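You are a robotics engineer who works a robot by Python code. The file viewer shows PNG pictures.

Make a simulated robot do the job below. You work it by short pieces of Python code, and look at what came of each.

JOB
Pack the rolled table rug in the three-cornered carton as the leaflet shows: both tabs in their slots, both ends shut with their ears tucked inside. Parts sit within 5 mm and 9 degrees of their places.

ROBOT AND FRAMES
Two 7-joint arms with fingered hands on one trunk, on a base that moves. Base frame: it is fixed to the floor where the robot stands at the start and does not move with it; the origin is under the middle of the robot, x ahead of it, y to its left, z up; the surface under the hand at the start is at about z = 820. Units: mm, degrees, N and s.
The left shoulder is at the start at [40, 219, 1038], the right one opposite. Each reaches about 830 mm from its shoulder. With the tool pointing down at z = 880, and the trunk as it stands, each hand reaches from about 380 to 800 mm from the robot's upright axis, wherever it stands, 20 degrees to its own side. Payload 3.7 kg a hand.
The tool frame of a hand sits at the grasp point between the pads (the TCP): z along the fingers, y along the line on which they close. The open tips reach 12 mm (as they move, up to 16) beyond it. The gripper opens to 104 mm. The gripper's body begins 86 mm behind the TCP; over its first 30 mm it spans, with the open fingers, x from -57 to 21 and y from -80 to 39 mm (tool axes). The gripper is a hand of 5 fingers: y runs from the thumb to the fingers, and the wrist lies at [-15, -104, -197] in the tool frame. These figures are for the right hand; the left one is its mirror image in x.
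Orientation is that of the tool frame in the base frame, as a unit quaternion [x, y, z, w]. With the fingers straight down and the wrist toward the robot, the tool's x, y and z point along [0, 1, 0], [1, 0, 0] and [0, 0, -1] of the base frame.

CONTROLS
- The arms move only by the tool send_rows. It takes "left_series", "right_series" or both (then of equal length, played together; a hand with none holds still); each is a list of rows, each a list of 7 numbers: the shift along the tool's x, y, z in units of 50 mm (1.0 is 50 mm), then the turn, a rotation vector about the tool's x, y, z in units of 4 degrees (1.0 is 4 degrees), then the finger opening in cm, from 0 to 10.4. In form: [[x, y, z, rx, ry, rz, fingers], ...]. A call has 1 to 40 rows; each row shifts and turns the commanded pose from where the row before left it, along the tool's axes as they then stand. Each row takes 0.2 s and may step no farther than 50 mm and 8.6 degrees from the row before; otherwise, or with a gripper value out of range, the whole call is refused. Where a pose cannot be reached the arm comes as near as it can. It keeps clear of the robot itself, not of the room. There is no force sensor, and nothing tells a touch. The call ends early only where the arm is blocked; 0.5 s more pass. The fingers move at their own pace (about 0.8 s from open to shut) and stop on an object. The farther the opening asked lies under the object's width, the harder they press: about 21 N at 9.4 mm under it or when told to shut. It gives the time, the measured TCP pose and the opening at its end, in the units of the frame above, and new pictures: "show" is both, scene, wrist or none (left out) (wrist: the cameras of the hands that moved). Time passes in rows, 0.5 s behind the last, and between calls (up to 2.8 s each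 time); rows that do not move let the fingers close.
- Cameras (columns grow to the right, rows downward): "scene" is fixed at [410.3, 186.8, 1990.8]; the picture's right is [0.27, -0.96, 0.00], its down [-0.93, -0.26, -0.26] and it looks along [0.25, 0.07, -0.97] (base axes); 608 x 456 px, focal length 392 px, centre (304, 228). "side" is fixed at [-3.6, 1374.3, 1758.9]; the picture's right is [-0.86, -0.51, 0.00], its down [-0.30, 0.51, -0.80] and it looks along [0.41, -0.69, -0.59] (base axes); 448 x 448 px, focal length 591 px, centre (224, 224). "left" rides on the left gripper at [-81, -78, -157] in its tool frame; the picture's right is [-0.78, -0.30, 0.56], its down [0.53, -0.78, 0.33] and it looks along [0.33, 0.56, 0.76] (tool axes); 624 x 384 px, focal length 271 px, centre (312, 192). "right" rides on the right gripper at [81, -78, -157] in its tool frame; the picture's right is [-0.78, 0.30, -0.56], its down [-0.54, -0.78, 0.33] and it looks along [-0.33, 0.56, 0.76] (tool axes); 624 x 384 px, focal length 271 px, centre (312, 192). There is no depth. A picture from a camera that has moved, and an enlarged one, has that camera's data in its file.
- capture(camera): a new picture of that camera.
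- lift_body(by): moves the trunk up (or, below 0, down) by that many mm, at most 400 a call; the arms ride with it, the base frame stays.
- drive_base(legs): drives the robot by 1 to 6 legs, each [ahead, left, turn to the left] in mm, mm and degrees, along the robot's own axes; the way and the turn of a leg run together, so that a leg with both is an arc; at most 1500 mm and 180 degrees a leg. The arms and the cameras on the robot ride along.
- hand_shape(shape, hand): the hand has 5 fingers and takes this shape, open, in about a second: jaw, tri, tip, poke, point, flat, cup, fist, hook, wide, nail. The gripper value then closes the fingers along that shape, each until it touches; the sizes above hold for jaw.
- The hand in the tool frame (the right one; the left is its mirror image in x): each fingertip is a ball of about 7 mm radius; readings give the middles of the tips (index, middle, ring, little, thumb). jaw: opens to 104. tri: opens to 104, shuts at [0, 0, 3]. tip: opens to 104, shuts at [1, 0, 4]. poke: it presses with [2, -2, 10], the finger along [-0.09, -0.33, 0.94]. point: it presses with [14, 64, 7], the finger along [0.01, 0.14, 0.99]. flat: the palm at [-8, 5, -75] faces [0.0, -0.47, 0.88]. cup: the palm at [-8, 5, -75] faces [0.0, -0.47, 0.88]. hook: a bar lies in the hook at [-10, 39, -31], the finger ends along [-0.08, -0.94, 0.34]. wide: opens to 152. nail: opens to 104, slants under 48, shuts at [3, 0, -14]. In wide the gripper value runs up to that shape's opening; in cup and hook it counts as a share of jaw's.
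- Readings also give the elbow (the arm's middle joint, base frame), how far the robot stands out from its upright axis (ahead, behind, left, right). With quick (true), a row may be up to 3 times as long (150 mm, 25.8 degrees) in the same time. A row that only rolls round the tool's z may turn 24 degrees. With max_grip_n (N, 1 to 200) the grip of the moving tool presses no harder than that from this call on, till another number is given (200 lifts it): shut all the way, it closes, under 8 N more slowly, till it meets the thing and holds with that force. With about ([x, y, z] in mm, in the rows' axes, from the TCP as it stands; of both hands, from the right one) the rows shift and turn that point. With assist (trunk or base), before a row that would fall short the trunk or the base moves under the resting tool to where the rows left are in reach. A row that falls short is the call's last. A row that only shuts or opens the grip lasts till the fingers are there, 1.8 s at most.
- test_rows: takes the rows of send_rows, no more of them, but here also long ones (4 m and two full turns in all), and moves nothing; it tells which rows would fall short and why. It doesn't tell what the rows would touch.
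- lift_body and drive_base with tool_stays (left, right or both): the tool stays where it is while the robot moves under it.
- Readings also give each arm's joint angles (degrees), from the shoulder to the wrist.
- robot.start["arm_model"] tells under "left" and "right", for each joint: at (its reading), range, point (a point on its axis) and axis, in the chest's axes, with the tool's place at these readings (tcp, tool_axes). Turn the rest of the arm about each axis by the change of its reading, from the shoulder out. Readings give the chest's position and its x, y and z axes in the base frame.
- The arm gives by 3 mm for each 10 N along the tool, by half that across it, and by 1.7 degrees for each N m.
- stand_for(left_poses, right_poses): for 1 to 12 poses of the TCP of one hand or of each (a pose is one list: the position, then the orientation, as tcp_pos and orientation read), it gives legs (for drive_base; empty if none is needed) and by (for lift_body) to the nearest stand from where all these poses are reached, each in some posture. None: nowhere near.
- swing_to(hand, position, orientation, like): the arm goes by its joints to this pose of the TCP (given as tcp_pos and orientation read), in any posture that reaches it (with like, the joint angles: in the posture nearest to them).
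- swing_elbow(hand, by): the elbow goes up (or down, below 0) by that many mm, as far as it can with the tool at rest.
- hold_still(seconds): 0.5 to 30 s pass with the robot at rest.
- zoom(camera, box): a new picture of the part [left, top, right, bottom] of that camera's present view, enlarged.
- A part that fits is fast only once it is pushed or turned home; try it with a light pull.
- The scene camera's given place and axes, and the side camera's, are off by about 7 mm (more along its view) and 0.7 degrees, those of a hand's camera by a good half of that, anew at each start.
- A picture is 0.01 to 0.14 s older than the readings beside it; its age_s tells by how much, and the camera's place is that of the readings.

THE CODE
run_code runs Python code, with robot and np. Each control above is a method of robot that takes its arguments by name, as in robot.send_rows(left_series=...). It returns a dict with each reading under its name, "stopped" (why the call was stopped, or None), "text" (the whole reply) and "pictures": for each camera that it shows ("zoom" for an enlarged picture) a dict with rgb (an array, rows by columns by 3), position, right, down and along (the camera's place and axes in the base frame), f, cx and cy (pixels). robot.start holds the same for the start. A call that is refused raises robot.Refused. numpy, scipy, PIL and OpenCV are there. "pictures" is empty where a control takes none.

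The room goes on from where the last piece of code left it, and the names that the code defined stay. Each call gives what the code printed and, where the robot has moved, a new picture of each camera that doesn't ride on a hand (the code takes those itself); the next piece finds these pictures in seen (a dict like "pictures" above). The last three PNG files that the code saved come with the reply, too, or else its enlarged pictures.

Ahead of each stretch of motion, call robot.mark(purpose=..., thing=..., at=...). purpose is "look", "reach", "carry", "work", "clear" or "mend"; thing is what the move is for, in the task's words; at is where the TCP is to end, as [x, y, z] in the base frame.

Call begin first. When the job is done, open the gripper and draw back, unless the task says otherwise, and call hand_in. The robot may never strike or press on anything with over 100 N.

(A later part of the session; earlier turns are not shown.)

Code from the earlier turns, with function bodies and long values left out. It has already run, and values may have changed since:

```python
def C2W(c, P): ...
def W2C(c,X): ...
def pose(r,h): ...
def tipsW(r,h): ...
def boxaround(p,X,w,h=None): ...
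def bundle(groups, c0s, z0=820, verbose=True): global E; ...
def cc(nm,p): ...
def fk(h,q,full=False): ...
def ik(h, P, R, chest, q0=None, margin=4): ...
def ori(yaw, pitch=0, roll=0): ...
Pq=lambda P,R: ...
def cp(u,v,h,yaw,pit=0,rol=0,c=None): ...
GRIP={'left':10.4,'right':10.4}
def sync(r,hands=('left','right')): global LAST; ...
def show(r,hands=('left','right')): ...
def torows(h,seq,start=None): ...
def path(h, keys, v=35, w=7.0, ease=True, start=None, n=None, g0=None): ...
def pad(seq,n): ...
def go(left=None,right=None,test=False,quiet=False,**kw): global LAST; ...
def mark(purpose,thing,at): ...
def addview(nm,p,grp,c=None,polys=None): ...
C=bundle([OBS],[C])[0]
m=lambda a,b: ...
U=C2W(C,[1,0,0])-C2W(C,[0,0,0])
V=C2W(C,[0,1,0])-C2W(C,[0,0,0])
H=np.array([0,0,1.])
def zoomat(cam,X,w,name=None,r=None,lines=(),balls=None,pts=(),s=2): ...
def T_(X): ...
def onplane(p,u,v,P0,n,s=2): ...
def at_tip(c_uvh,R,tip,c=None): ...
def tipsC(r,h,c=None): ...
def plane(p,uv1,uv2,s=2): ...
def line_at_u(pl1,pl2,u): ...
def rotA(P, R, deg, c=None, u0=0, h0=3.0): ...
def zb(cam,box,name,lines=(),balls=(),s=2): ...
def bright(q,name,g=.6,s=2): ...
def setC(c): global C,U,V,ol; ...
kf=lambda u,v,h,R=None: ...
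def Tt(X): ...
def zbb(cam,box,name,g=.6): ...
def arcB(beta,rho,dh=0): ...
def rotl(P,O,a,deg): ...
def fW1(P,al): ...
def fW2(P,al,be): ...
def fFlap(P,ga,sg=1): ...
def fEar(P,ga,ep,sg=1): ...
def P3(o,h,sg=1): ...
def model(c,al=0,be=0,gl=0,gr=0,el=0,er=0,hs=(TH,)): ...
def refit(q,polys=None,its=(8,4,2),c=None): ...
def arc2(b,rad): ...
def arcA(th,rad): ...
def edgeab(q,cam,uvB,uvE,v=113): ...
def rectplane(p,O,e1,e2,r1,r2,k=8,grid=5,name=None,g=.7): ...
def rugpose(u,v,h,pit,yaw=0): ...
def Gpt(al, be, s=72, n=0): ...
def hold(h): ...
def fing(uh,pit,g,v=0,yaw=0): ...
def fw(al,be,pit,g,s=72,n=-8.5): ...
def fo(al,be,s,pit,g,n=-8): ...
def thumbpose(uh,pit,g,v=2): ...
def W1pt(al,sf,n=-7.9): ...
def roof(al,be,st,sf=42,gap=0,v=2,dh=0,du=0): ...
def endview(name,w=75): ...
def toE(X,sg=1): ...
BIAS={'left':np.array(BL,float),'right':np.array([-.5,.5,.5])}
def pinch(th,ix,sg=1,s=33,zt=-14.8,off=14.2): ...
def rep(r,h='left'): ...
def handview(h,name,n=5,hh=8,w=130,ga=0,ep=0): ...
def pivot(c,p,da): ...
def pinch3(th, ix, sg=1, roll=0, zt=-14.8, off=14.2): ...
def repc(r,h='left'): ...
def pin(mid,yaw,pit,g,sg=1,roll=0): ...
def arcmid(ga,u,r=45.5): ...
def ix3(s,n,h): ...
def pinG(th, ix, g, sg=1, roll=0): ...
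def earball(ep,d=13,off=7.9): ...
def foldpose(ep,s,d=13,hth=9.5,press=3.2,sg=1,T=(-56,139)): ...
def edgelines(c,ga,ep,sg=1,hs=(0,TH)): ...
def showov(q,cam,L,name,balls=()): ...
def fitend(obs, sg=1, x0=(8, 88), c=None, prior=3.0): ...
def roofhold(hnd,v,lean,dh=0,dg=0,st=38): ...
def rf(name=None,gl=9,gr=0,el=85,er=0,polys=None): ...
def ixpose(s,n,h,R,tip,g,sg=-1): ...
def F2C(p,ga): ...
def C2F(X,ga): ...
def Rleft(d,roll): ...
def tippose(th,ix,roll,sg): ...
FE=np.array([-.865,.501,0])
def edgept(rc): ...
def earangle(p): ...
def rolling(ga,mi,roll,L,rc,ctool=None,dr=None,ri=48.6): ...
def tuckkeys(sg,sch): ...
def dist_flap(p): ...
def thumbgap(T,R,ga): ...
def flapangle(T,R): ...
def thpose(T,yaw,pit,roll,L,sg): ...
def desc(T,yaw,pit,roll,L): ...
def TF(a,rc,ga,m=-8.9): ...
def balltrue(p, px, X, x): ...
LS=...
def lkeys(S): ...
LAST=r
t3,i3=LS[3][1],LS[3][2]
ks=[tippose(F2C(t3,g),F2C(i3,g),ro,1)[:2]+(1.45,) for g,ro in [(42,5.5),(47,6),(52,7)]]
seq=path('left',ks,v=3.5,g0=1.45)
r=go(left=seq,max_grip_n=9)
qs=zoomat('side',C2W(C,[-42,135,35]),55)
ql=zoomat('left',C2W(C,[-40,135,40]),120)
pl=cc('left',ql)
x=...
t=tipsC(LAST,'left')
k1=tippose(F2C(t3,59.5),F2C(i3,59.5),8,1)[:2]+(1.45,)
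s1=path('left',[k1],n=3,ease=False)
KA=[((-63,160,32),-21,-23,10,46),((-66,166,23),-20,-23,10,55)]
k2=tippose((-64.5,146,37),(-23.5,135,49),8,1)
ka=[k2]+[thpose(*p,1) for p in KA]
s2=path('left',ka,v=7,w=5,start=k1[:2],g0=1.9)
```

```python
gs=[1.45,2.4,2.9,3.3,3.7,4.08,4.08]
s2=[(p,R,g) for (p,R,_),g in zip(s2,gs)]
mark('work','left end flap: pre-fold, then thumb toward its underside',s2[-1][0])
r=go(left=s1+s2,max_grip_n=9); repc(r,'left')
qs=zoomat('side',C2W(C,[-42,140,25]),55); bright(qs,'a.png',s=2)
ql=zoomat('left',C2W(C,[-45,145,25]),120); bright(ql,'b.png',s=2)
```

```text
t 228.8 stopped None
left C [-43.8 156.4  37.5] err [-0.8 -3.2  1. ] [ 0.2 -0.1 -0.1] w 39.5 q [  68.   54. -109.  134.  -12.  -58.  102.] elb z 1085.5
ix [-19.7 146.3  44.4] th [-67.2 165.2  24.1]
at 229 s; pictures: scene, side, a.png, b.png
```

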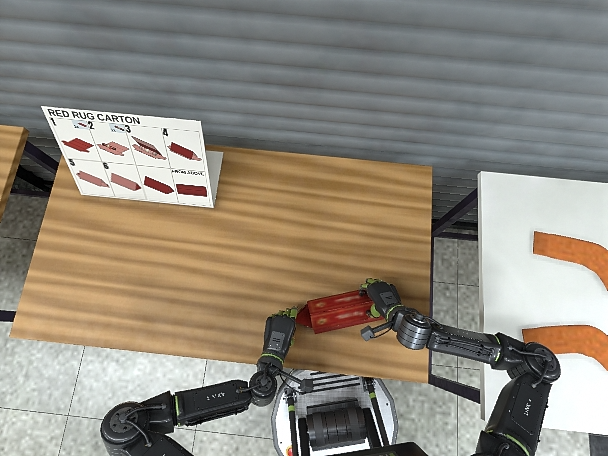

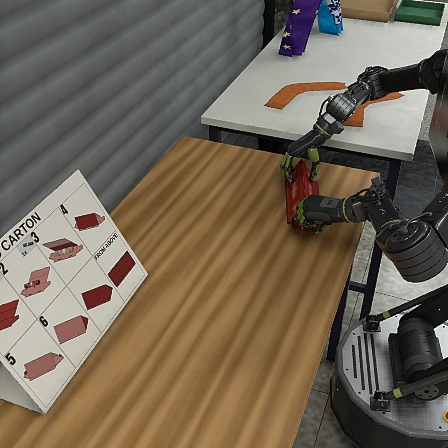

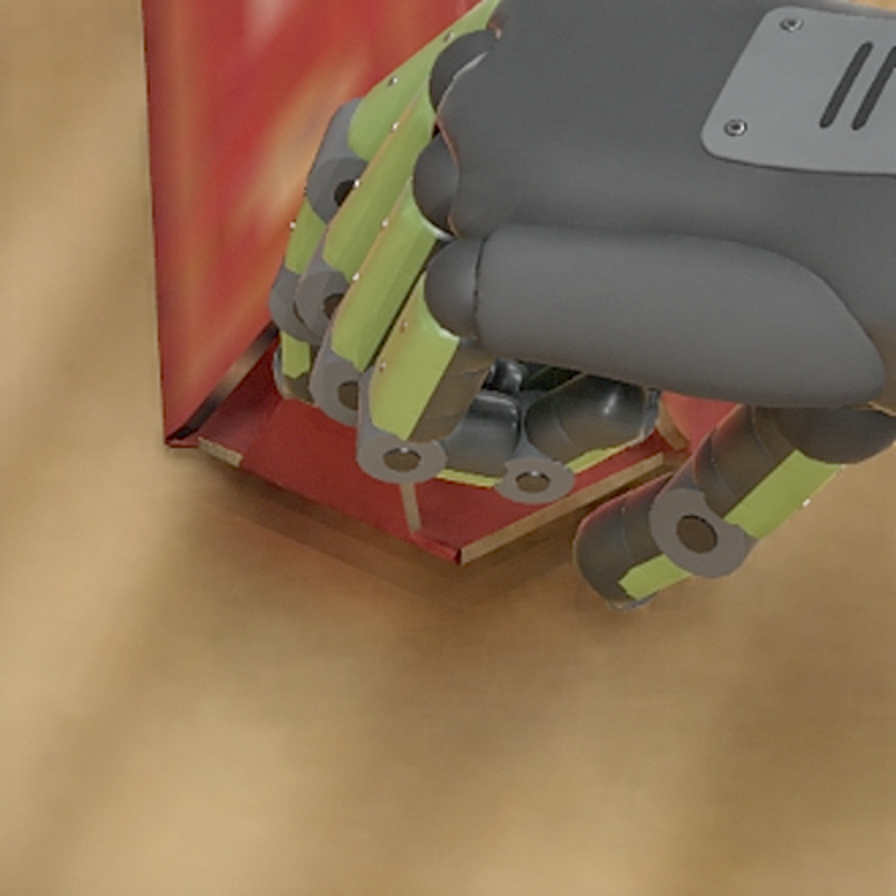

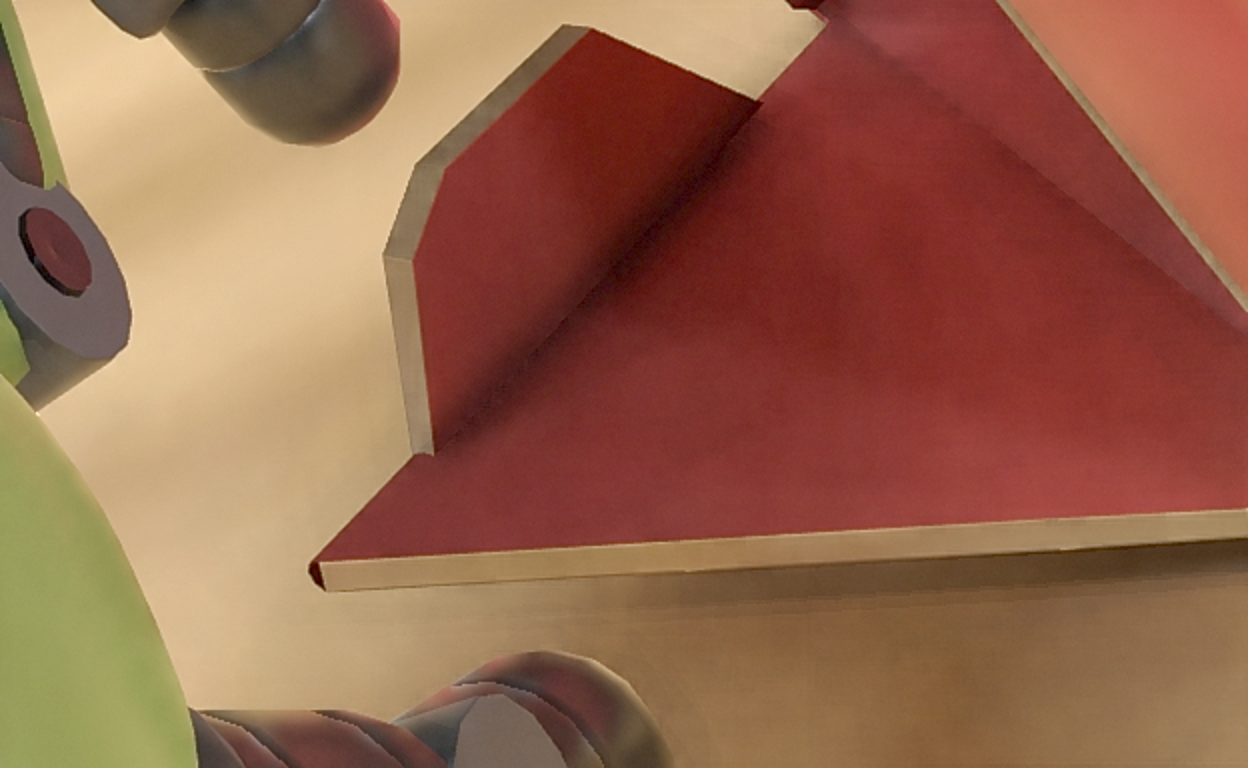

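```python
pl=cc('left',ql); ps=cc('side',qs)
x=fitend([(pl,[('f',(-41.7,177.2,2.8),(322,561)),('f',(-41.7,177.2,0),(326,591)),('e',(-20.5,169.8,2.8),(414,261)),('e',(-20.5,169.8,0),(384,256)),('e',(-14,167.2,2.8),(444,169)),('e',(-14,167.2,0),(415,164)),('e',(-4.1,150,2.8),(592,29)),('e',(-4.1,150,0),(563,25)),('e',(-35.6,166.6,2.8),(434,456)),('e',(-35.6,166.6,0),(412,453))]),
 (ps,[('f',(-41.7,177.2,0),(461,564)),('f',(-41.7,177.2,2.8),(461,549)),('f',(-4.6,110.6,0),(198,449)),('f',(-80.3,110.6,2.8),(663,452))])],1,(20,88))
showov(qs,'side',edgelines(C,x[0],x[1]),'a.png',balls=tipsW(LAST,'left')[[0,4]])
c2=rf('c.png',gl=x[0],el=x[1],gr=90,er=90,polys=[[(-96,100),(-96,-20)],[(-96,100),(-96,110.4),(-82,110.4)]])
print(c2,C)
```

```text
ga,ep [22.2 81.6] +- [0.6 1.5] offs [ 0.3 -2.6  1.   1.6 -1.   0.5] res [ 0.  -0.4  0.1 -0.2 -0.4  0.  -0.3  0.2  0.   0.3  0.  -0.  -0.  -0.1  0.1 -0.1 -0.2 -0.1 -0.   0.3  0.7 -0.2  0.5  0.2 -0.1  0.1 -0.   0.2  0.1 -0.2 -0.2
  0.6  0.1 -0.5]
fit [553.83, 104.33, 27.46, 821.69] 26 0.03
[-40.4 109.9   0. ] [ -43.7 -160.1    0. ]
[553.8 104.3  27.5 821.7] [553.3 104.8  28.2 821.7]
at 229 s; pictures: a.png, c.png
```

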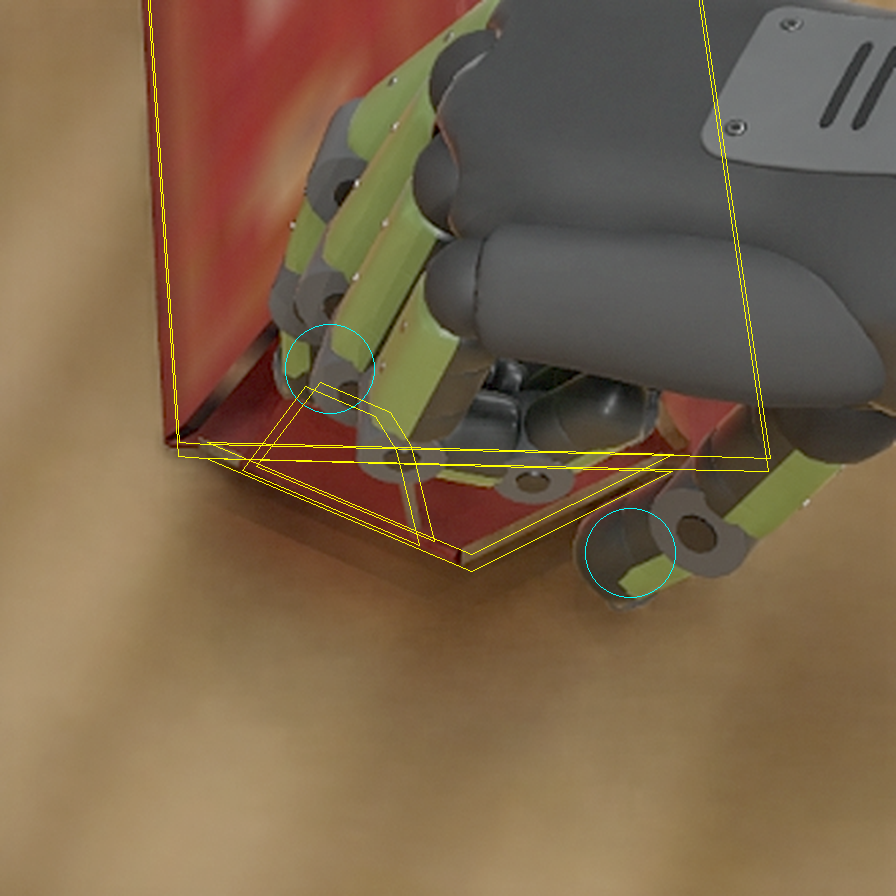

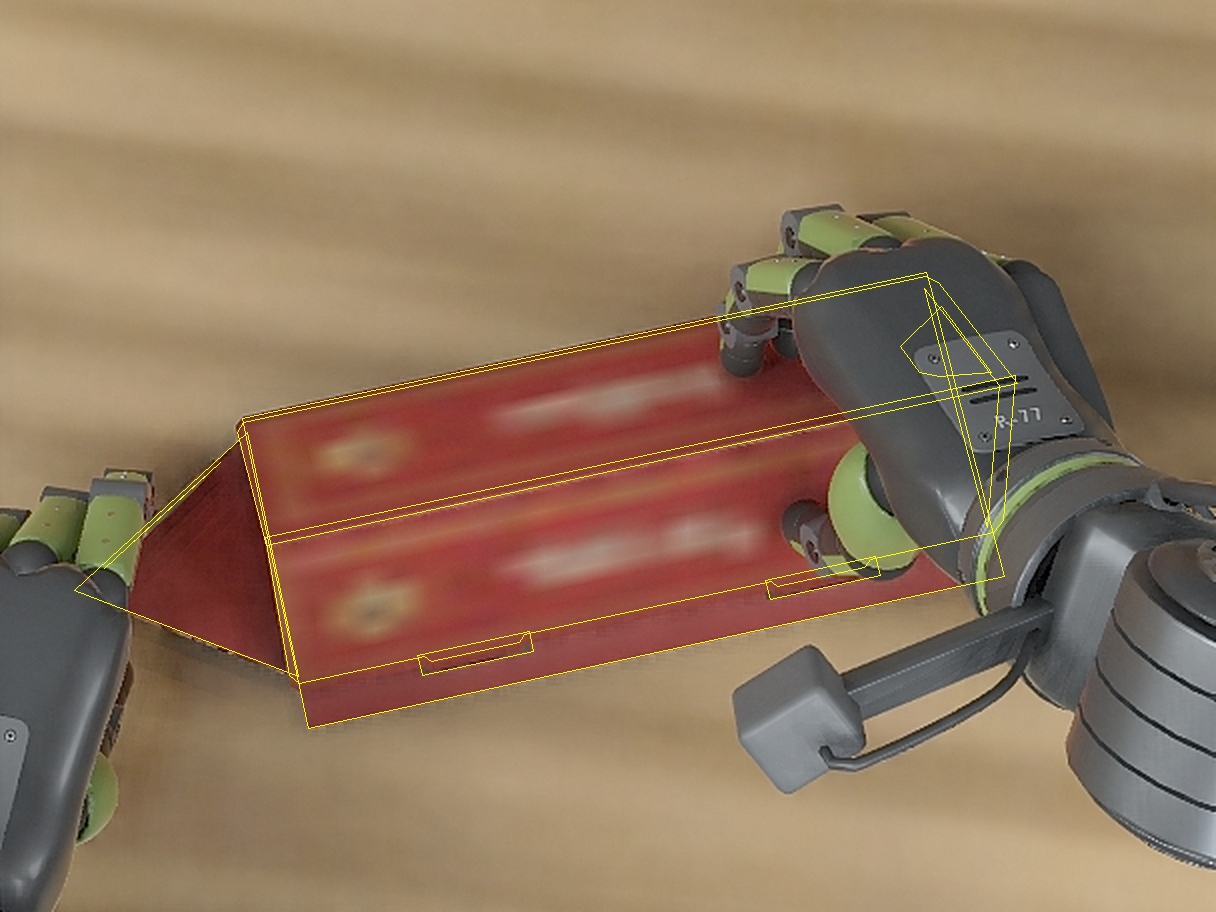

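```python
BIAS['left']=np.array([-2.3,-1.6,1.0])
def desc2(T,yaw,pit,roll,L,g0=22):
    R=ori(yaw,pit,-roll); T=np.array(T,float); fa=flapangle(T,R); ga=max(g0,fa[0]) if fa else g0
    ix=T+L*R[:,1]; f=C2F(T,ga); a=(f-edgept(0))[:2]@FE[:2]
    print('T',T.round(1),'flap',fa,'gap %.1f'%thumbgap(T,R,g0)[0],'a %.1f'%a,'ix',ix.round(1),'ixF',C2F(ix,ga).round(1),'s,n,ear',np.round(earangle(C2F(ix,ga))[:3],0))
A1=[((-64,165.8,13),-20,-23,9.5,55),((-60,163.8,9.8),-19.5,-23.5,9,55),((-54.5,161,10),-19,-24,8,55),(TF(1.5,49,26,-9.6),-19,-25,8,55),(TF(.5,48,32,-9.4),-21,-27,7,55),(TF(-1.5,46.5,41,-9.1),-24,-30,6,47)]
A2=[(TF(-2,45.5,44,-9.4),-25,-31.5,5.5,41),(TF(-2.5,45,46,-9.5),-25.5,-33,5,37),(TF(-3,45,46.5,-9.5),-25.5,-33.5,5,33)]
for p in A1+A2: desc2(*p)
ka=[thpose(*p,1) for p in A1]
sa=path('left',ka,v=6,w=4); print(len(sa),[round(s[2],2) for s in sa])
go(left=sa,test=True);
```

```text
T [-64.  165.8  13. ] flap None gap 8.7 a 13.7 ix [-16.4 148.5  34.5] ixF [-16.4  47.5  16.5] s,n,ear [34. 13. 75.]
T [-60.  163.8   9.8] flap None gap 6.4 a 8.7 ix [-12.5 147.   31.7] ixF [-12.5  45.1  14.5] s,n,ear [30. 15. 66.]
T [-54.5 161.   10. ] flap (np.float64(19.25), 2) gap 1.7 a 2.7 ix [ -7.  144.6  32.4] ixF [-7.  43.2 16. ] s,n,ear [26. 19. 59.]
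T [-53.2 159.5  14.6] flap (np.float64(25.75), 3) gap -2.7 a 1.5 ix [ -6.1 143.3  37.8] ixF [-6.1 45.3 18.6] s,n,ear [27. 21. 58.]
T [-52.9 156.5  19. ] flap (np.float64(32.25), 4) gap -6.6 a 0.5 ix [ -7.2 138.9  44. ] ixF [-7.2 46.7 20.9] s,n,ear [29. 20. 61.]
T [-52.1 151.1  24.5] flap (np.float64(41.75), 4) gap -2.6 a -1.6 ix [-14.9 134.5  48. ] ixF [-14.9  48.9  18.9] s,n,ear [35. 15. 71.]
T [-52.2 149.1  25.5] flap (np.float64(44.25), 4) gap -0.9 a -2.0 ix [-20.5 134.4  47. ] ixF [-20.5  48.8  16.1] s,n,ear [37. 10. 84.]
T [-52.1 147.8  26.3] flap (np.float64(46.0), 4) gap 0.2 a -2.5 ix [-24.  134.5  46.4] ixF [-24.   49.   14.1] s,n,ear [39.  7. 95.]
T [-51.6 147.4  26.4] flap (np.float64(46.5), 5) gap 0.5 a -3.0 ix [-26.8 135.6  44.6] ixF [-26.8  48.6  11.6] s,n,ear [ 40.   4. 110.]
9 [4.08, 4.08, 4.08, 4.08, 4.08, 4.08, 3.94, 3.49, 3.28]
9 rows: every row is in reach
left fingertips at the last pose, as now bent (base frame): [[480.0, 216.0, 871.0], [428.0, 227.0, 899.0], [420.0, 243.0, 904.0], [416.0, 254.0, 907.0], [432.0, 214.0, 845.0]]
at 229 s; pictures: scene, side
```

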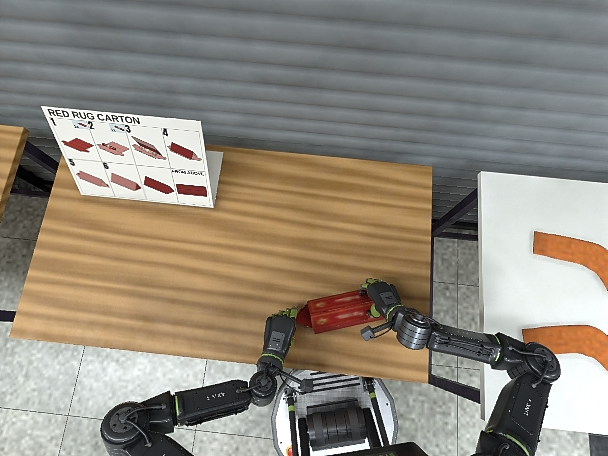

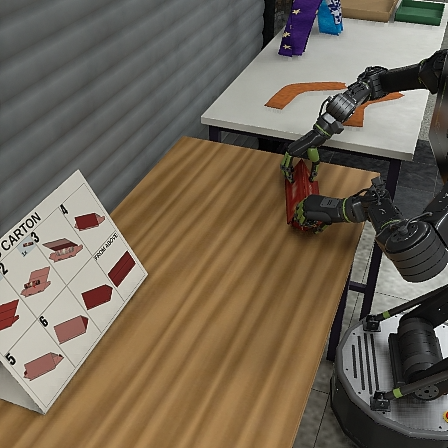

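```python
sa=path('left',ka,v=4.8,w=4); print(len(sa),[round(s[2],2) for s in sa])
def fixg(seq,g0,minstep=.32):
    # make every change of the opening at least 3 mm
    out=[]; g=g0; gl=seq[-1][2]
    for i,(p,R,x) in enumerate(seq):
        if abs(x-g)>=minstep: g=x if (abs(x-gl)>=minstep or x==gl) else gl
        out.append((p,R,g))
    return out
sa=fixg(sa,GRIP['left']); print([round(s[2],2) for s in sa])
mark('work','left end flap: thumb under it, raise it',sa[-1][0])
r=go(left=sa,max_grip_n=9); repc(r,'left')
qs=zoomat('side',C2W(C,[-42,135,30]),55); bright(qs,'a.png',s=2)
ql=zoomat('left',C2W(C,[-42,138,33]),130); bright(ql,'b.png',s=2)
```

```text
11 [4.08, 4.08, 4.08, 4.08, 4.08, 4.08, 4.08, 4.08, 3.8, 3.45, 3.28]
[4.08, 4.08, 4.08, 4.08, 4.08, 4.08, 4.08, 4.08, 4.08, 3.28, 3.28]
t 231.5 stopped None
left C [-34.9 141.8  38.8] err [-0.6 -4.6  0.4] [-0.   0.1 -0.2] w 31.0 q [  65.   52. -109.  131.  -22.  -59.  102.] elb z 1074.9
ix [-16.  133.7  46. ] th [-53.6 149.8  23.2]
at 232 s; pictures: scene, side, a.png, b.png
```

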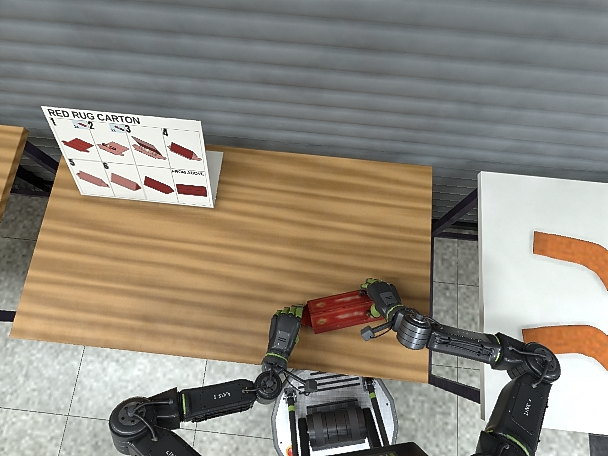

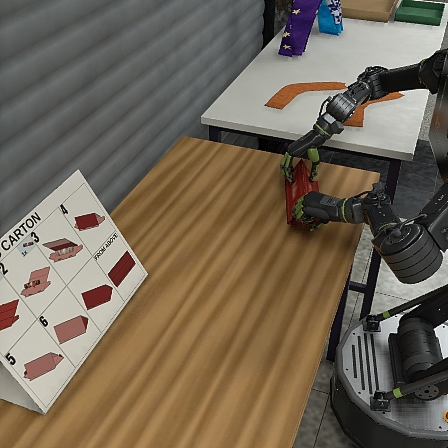

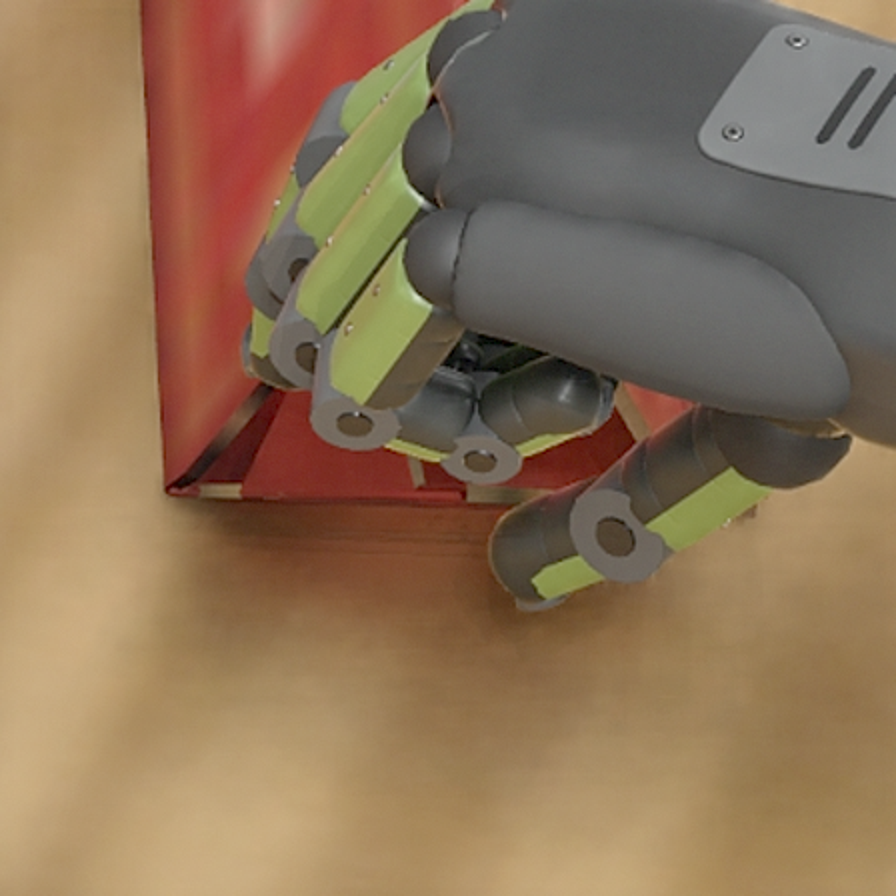

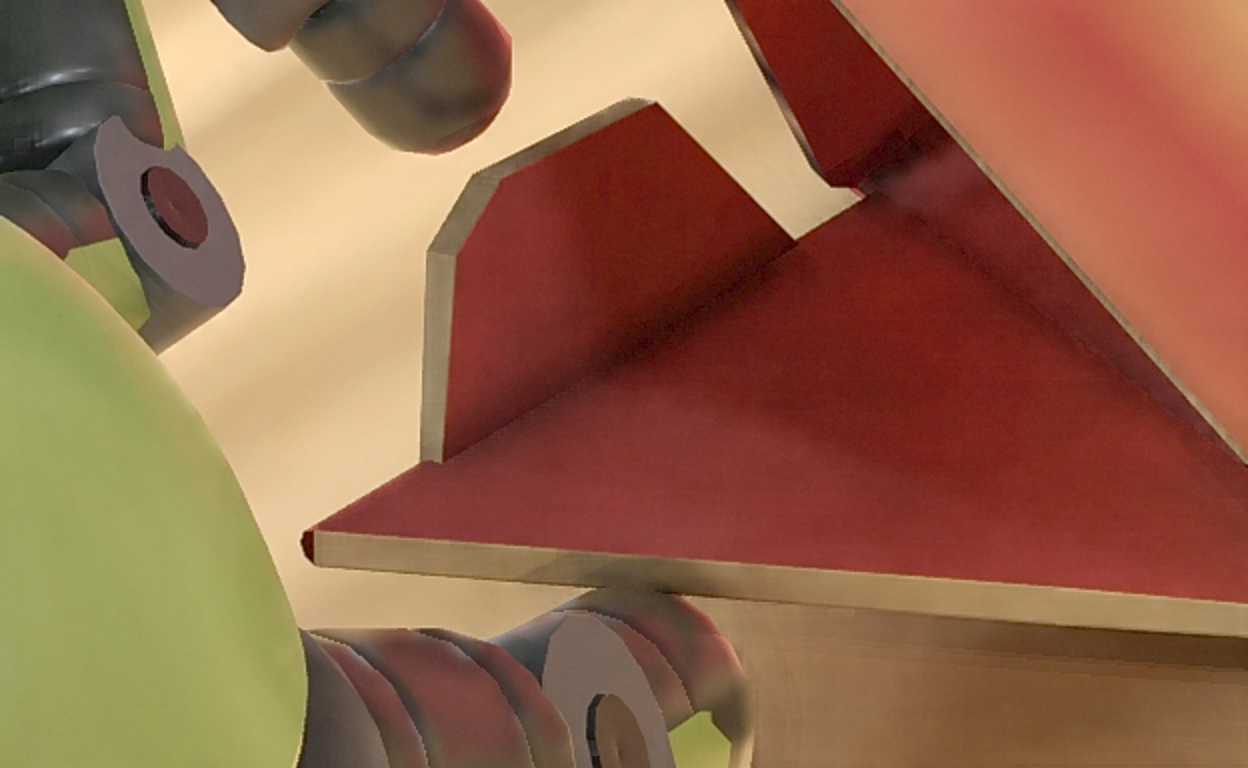

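```python
pl=cc('left',ql); ps=cc('side',qs)
x=fitend([(pl,[('f',(-41.7,177.2,2.8),(314,531)),('f',(-41.7,177.2,0),(314,565)),('e',(-20.5,169.8,2.8),(456,255)),('e',(-20.5,169.8,0),(427,251)),('e',(-14,167.2,2.8),(500,180)),('e',(-14,167.2,0),(471,176)),('e',(-4.1,150,2.8),(657,101)),('e',(-4.1,150,0),(628,98)),('e',(-35.6,166.6,2.8),(443,463)),('e',(-35.6,166.6,0),(421,460)),('f',(-4.6,110.6,2.8),(866,196))]),
 (ps,[('f',(-41.7,177.2,0),(466,502)),('f',(-41.7,177.2,2.8),(466,487)),('f',(-4.6,110.6,0),(199,498))])],1,(36,84))
tw=tipsW(LAST,'left')
print('th side',balltrue(ps,(538,553),tw[4],np.r_[x[:2],x[5:8]]).round(1),'ix left',balltrue(pl,(432,72),tw[0],x).round(1))
showov(qs,'side',edgelines(C,x[0],x[1]),'a.png',balls=tw[[0,4]])
showov(ql,'left',edgelines(C,x[0],x[1]),'b.png',balls=tw[[0,4]])
print(LAST['left_fingertips'],C2F(tipsC(LAST,'left')[4],x[0]),C2F(tipsC(LAST,'left')[0],x[0]))
```

```text
ga,ep [37.  81.3] +- [0.4 1.4] offs [ 1.4 -2.7 -1.   1.4 -1.2  0.9] res [ 0.2 -0.4 -0.1 -0.1 -0.8 -0.  -0.6  0.2  0.3  0.2  0.2 -0.1 -0.1 -0.  -0.1 -0.2  0.1 -0.1  0.1 -0.1  0.7 -0.5  0.4  1.9 -0.7  0.2 -0.2  0.1  0.1  0.1  0.1
 -0.3 -0.2  0.2]
th side [-55.4 151.8  21.3] ix left [-16.3 135.3  49.1]
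[[0.8, 21.4, 4.0], [9.1, -3.9, -48.1], [25.4, -7.6, -56.0], [36.0, -7.6, -62.1], [0.0, -25.4, 3.4]] [-53.6  44.4  -6.2] [-16.   45.3  21.7]
at 232 s; pictures: a.png, b.png
```

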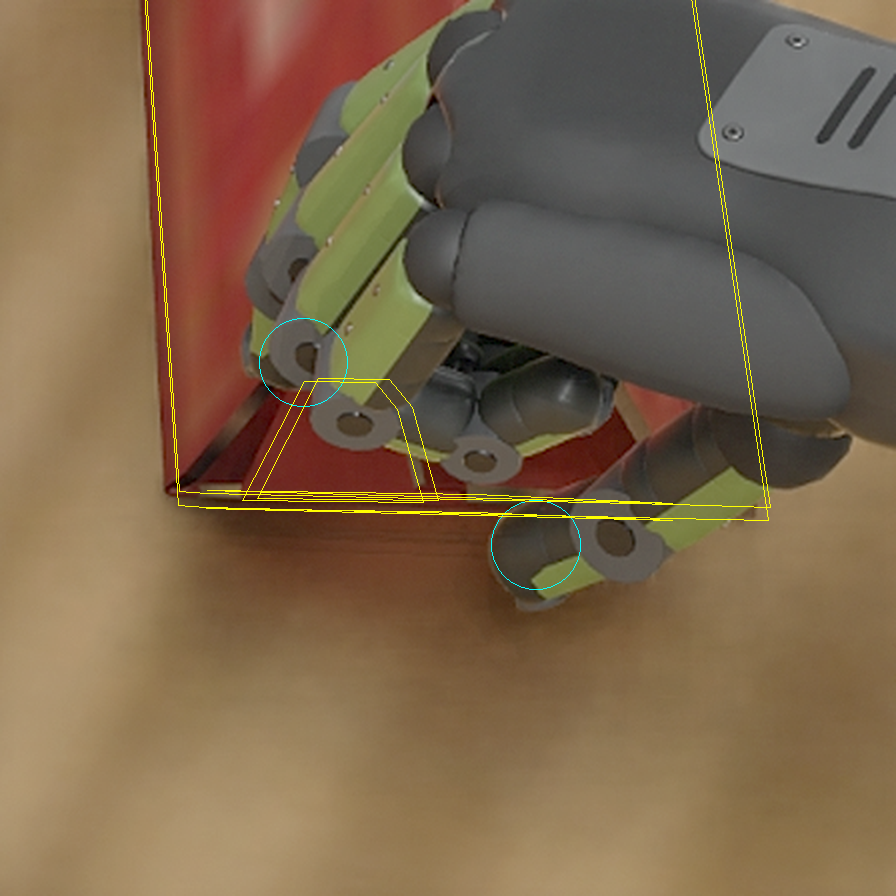

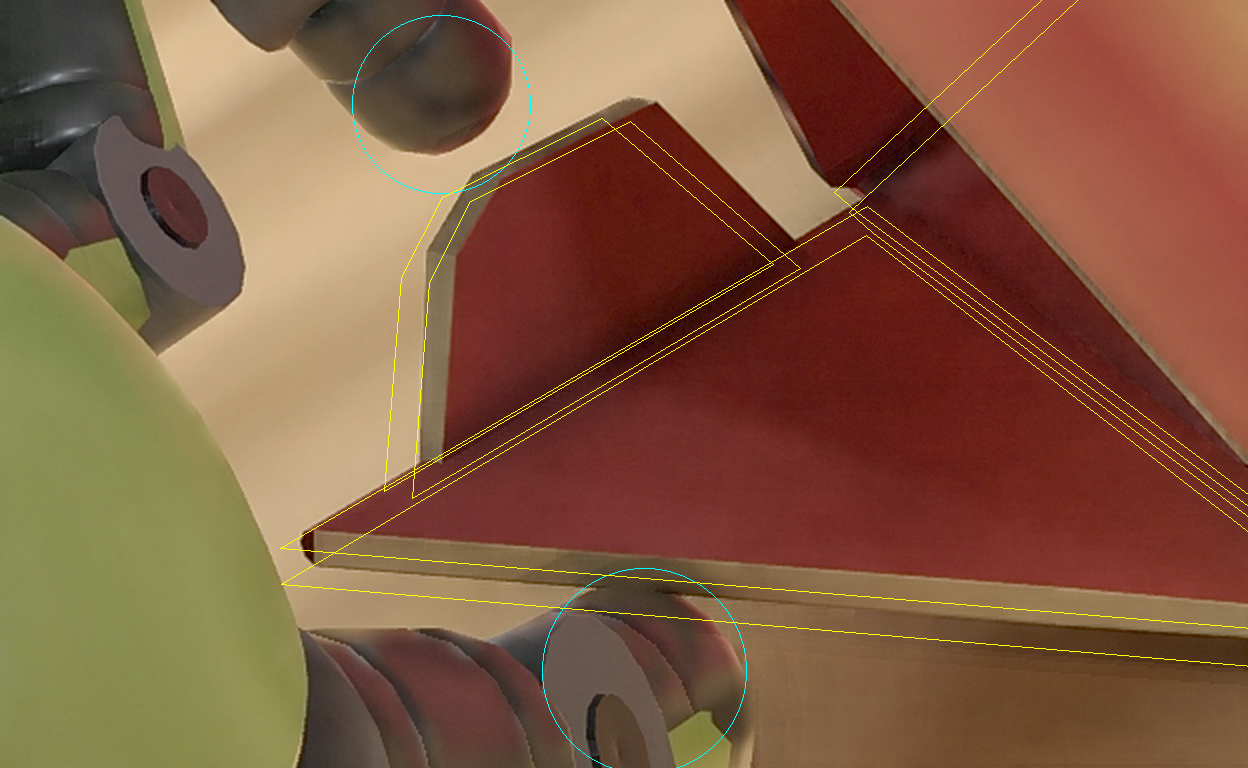

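```python
BT=np.array([-2.8,.7,-2.8]); BI=np.array([-2,.7,-.5])
def tp(T,yaw,pit,roll,L):
    R=ori(yaw,pit,-roll); T=np.array(T,float); return tippose(T-BT,T+L*R[:,1]-BI,roll,1)
kb=[tp(*p) for p in A2]; print([round(k[2],2) for k in kb])
sb=path('left',kb,n=5,ease=False); sb=fixg(sb,GRIP['left']); print([round(s[2],2) for s in sb])
sb=sb+[sb[-1]]
mark('work','left end flap: fold the ear inward',sb[-1][0])
r=go(left=sb,max_grip_n=9); repc(r,'left'); print(LAST['left_fingertips'])
qs=zoomat('side',C2W(C,[-42,135,30]),55); bright(qs,'a.png',s=2)
ql=zoomat('left',C2W(C,[-40,132,35]),130); bright(ql,'b.png',s=2)
```

```text
[np.float64(2.5), np.float64(2.1), np.float64(1.7)]
[2.95, 2.63, 2.63, 2.19, 1.7]
t 233.6 stopped None
left C [-39.  141.7  39.5] err [-2.1 -3.3  0.2] [-0.1 -0.1  0.1] w 19.0 q [  64.   52. -110.  132.  -24.  -58.  101.] elb z 1073.8
ix [-28.1 134.8  44.1] th [-48.  146.4  30.4]
[[-1.2, 13.4, 2.8], [9.4, -2.9, -57.2], [25.0, -4.8, -63.2], [35.9, -6.3, -67.6], [0.5, -13.4, 2.6]]
at 234 s; pictures: scene, side, a.png, b.png
```

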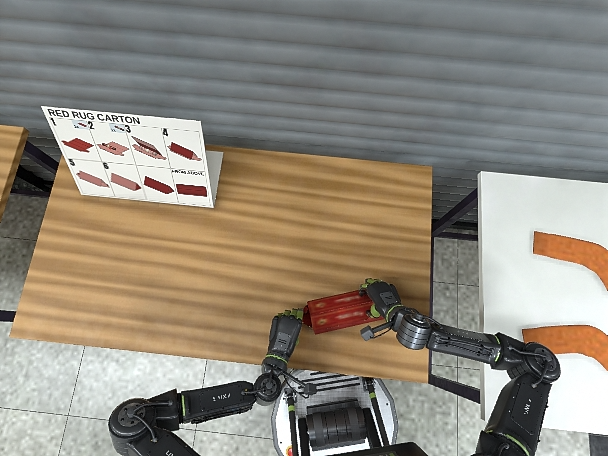

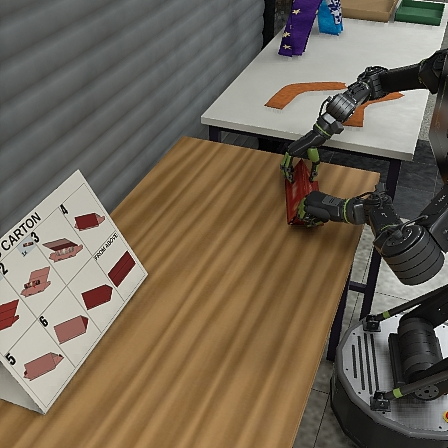

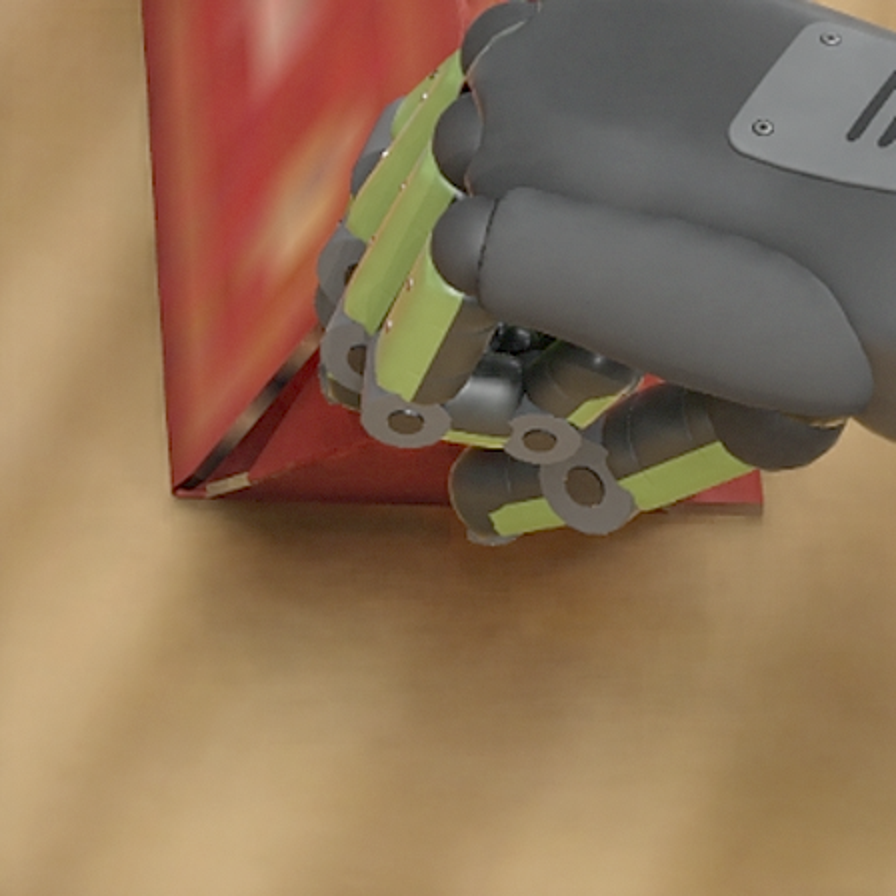

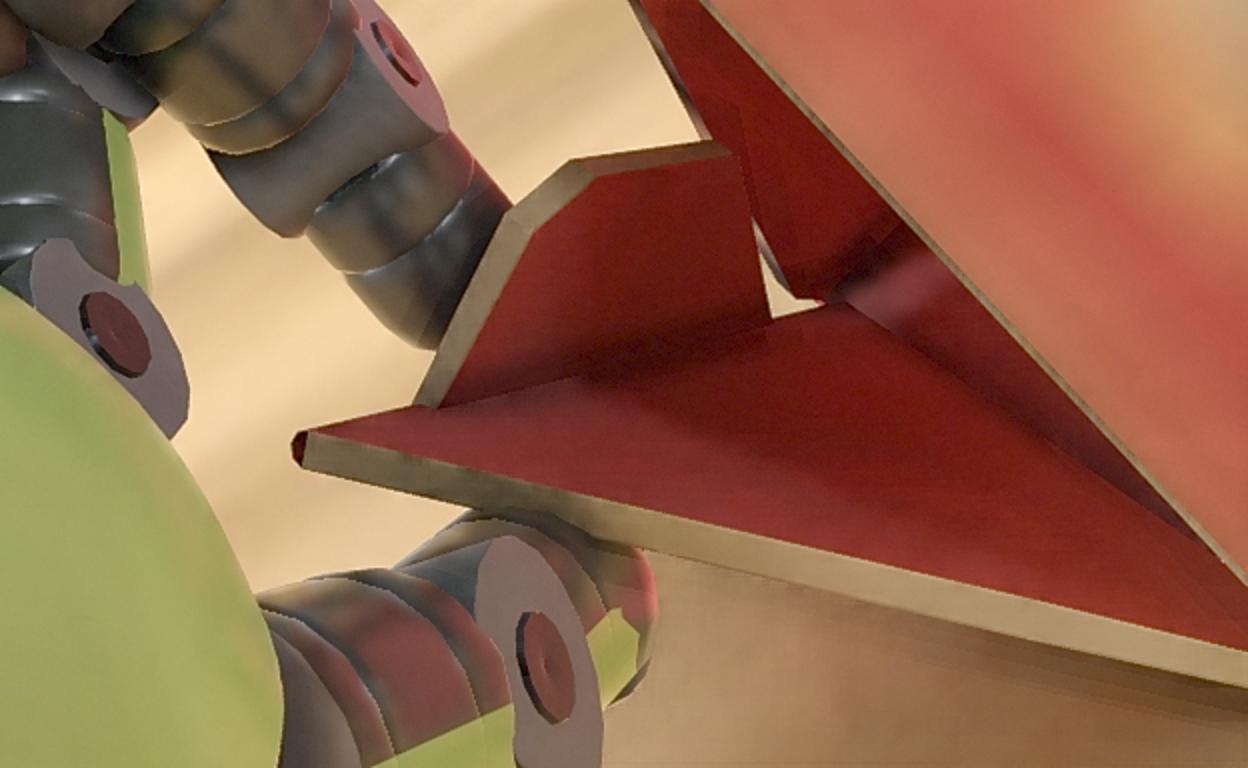

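```python
pl=cc('left',ql); ps=cc('side',qs)
x=fitend([(pl,[('f',(-41.7,177.2,2.8),(308,431)),('f',(-41.7,177.2,0),(302,467)),('e',(-20.5,169.8,2.8),(534,232)),('e',(-20.5,169.8,0),(507,213)),('e',(-14,167.2,2.8),(598,177)),('e',(-14,167.2,0),(570,160)),('e',(-4.1,150,2.8),(738,154)),('e',(-4.1,150,0),(711,139)),('e',(-35.6,166.6,2.8),(438,408)),('e',(-35.6,166.6,0),(414,403))]),
 (ps,[('f',(-4.6,110.6,0),(208,499)),('f',(-10.7,122,0),(251,484)),('b',(-96,110.4,0),(762,517))])],1,(52,105))
tw=tipsW(LAST,'left')
print('th side',balltrue(ps,(498,492),tw[4],np.r_[x[:2],x[5:8]]).round(1))
Lw=edgelines(C,x[0],x[1])
def shifted(L,o): return [l+o[0]*U+o[1]*V+o[2]*H for l in L]
showov(qs,'side',shifted(Lw,x[5:8]),'a.png',balls=tw[[0,4]])
showov(ql,'left',shifted(Lw,x[2:5]),'b.png',balls=tw[[0,4]])
print(C2F(tipsC(LAST,'left')[4],x[0]),C2F(tipsC(LAST,'left')[0],x[0]))
def earclear(ga,ep):
    out=[]
    for pt in [(-4.1,150),(-14,167.2),(-20.5,169.8)]:
        X=fEar(np.array([[pt[0],pt[1],0.]]),ga,ep,1)[0]
        a=np.array(W1pt(119.2,0,2.8)); b=np.array(W1pt(119.2,60,2.8)); d=(b-a)/np.linalg.norm(b-a); n=np.array([-d[1],d[0]])
        out.append((round(X[1],1),round(float((X[[0,2]]-a)@n),1)))
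    return out
print(W1pt(119.2,0,0),W1pt(119.2,0,2.8),W1pt(119.2,60,2.8))
for ga in (52,55,58,61,64):
    print(ga,[ (ep,earclear(ga,ep)[0]) for ep in (90,95,100,105,110)])
```

```text
ga,ep [50. 98.] +- [1.  1.9] offs [-1.1 -2.2 -0.4 -0.  -1.8  0.2] res [-0.1 -0.3 -0.   0.3 -0.5  0.2 -0.4  0.   0.2 -0.1  0.4 -0.1 -0.2 -0.2 -0.1  0.2 -0.   0.1 -0.  -0.2  1.1 -0.5  0.2 -0.  -0.2  0.  -0.2  0.2 -0.2  0.2  1.
 -0.6]
th side [-47.2 147.9  30.4]
[-48.   45.3  -8.8] [-28.1  48.2   8.9]
[-41.4  75.4] [-43.8  74.1] [-14.5  21.7]
52 [(90, (np.float64(114.0), 3.0)), (95, (np.float64(113.5), 1.4)), (100, (np.float64(113.0), -0.2)), (105, (np.float64(112.7), -1.9)), (110, (np.float64(112.5), -3.6))]
55 [(90, (np.float64(112.1), 3.1)), (95, (np.float64(111.6), 1.5)), (100, (np.float64(111.2), -0.2)), (105, (np.float64(110.9), -1.9)), (110, (np.float64(110.8), -3.6))]
58 [(90, (np.float64(110.2), 3.1)), (95, (np.float64(109.7), 1.5)), (100, (np.float64(109.4), -0.2)), (105, (np.float64(109.2), -1.9)), (110, (np.float64(109.1), -3.6))]
61 [(90, (np.float64(108.3), 3.1)), (95, (np.float64(107.9), 1.4)), (100, (np.float64(107.6), -0.3)), (105, (np.float64(107.4), -2.0)), (110, (np.float64(107.3), -3.7))]
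64 [(90, (np.float64(106.4), 3.0)), (95, (np.float64(106.0), 1.3)), (100, (np.float64(105.8), -0.4)), (105, (np.float64(105.6), -2.1)), (110, (np.float64(105.6), -3.8))]
at 234 s; pictures: a.png, b.png
```

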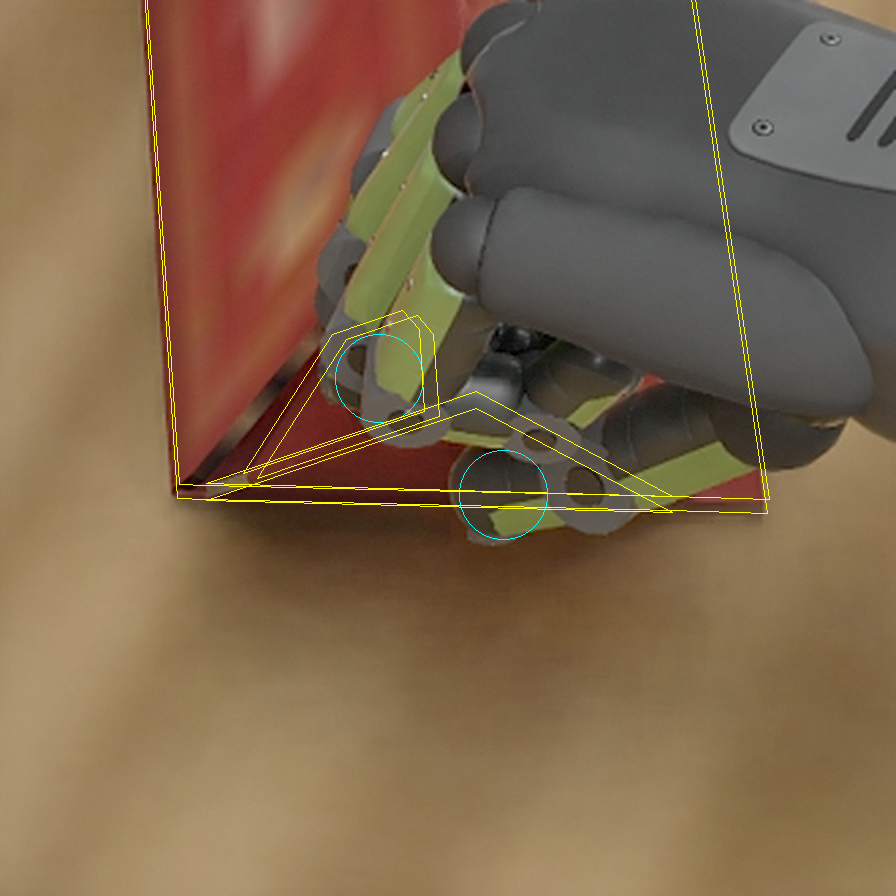

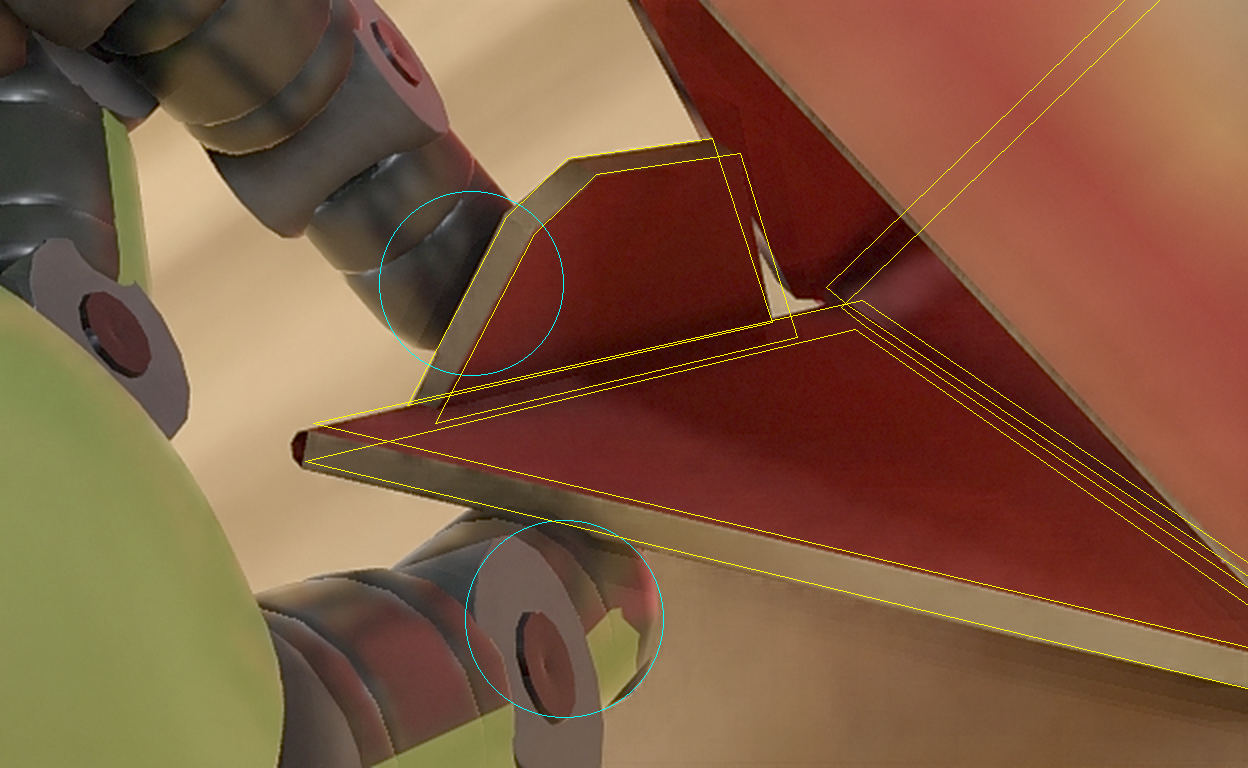

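```python
p=A2[-1]; R_=ori(p[1],p[2],-p[3]); T0=np.array(p[0])-BT; I0=np.array(p[0])+p[4]*R_[:,1]-BI
def dF(d,ga): return F2C(d,ga)-F2C((0,0,0),ga)
T1=T0+dF((0,0,-.5),50); I1=I0+dF((-2.8,-1.4,2.3),50)
print(T0,I0,np.linalg.norm(I0-T0),np.linalg.norm(I1-T1))
k=tippose(T1,I1,5,1)[:2]+(GRIP['left'],)
sc=path('left',[k],n=3,ease=False)
mark('work','left end flap: fold the ear inward',k[0])
r=go(left=sc,max_grip_n=9); repc(r,'left'); print(LAST['left_fingertips'])
qs=zoomat('side',C2W(C,[-42,135,30]),55); bright(qs,'a.png',s=2)
ql=zoomat('left',C2W(C,[-40,132,35]),130); bright(ql,'b.png',s=2)
```

```text
[-48.8 146.7  29.2] [-24.8 134.9  45.1] 31.16738493100162 30.81767198005336
t 234.7 stopped None
left C [-39.7 141.5  39.8] err [-1.9 -2.4  0.5] [ 0.1 -0.2 -0.3] w 15.6 q [  67.   56. -112.  130.  -30.  -44.  104.] elb z 1087.4
ix [-28.7 133.4  44.5] th [-48.9 147.7  29.5]
[[0.0, 14.0, 3.5], [7.9, -2.9, -50.2], [24.1, -7.0, -58.9], [36.5, -6.5, -64.8], [0.0, -14.9, 2.7]]
at 235 s; pictures: scene, side, a.png, b.png
```

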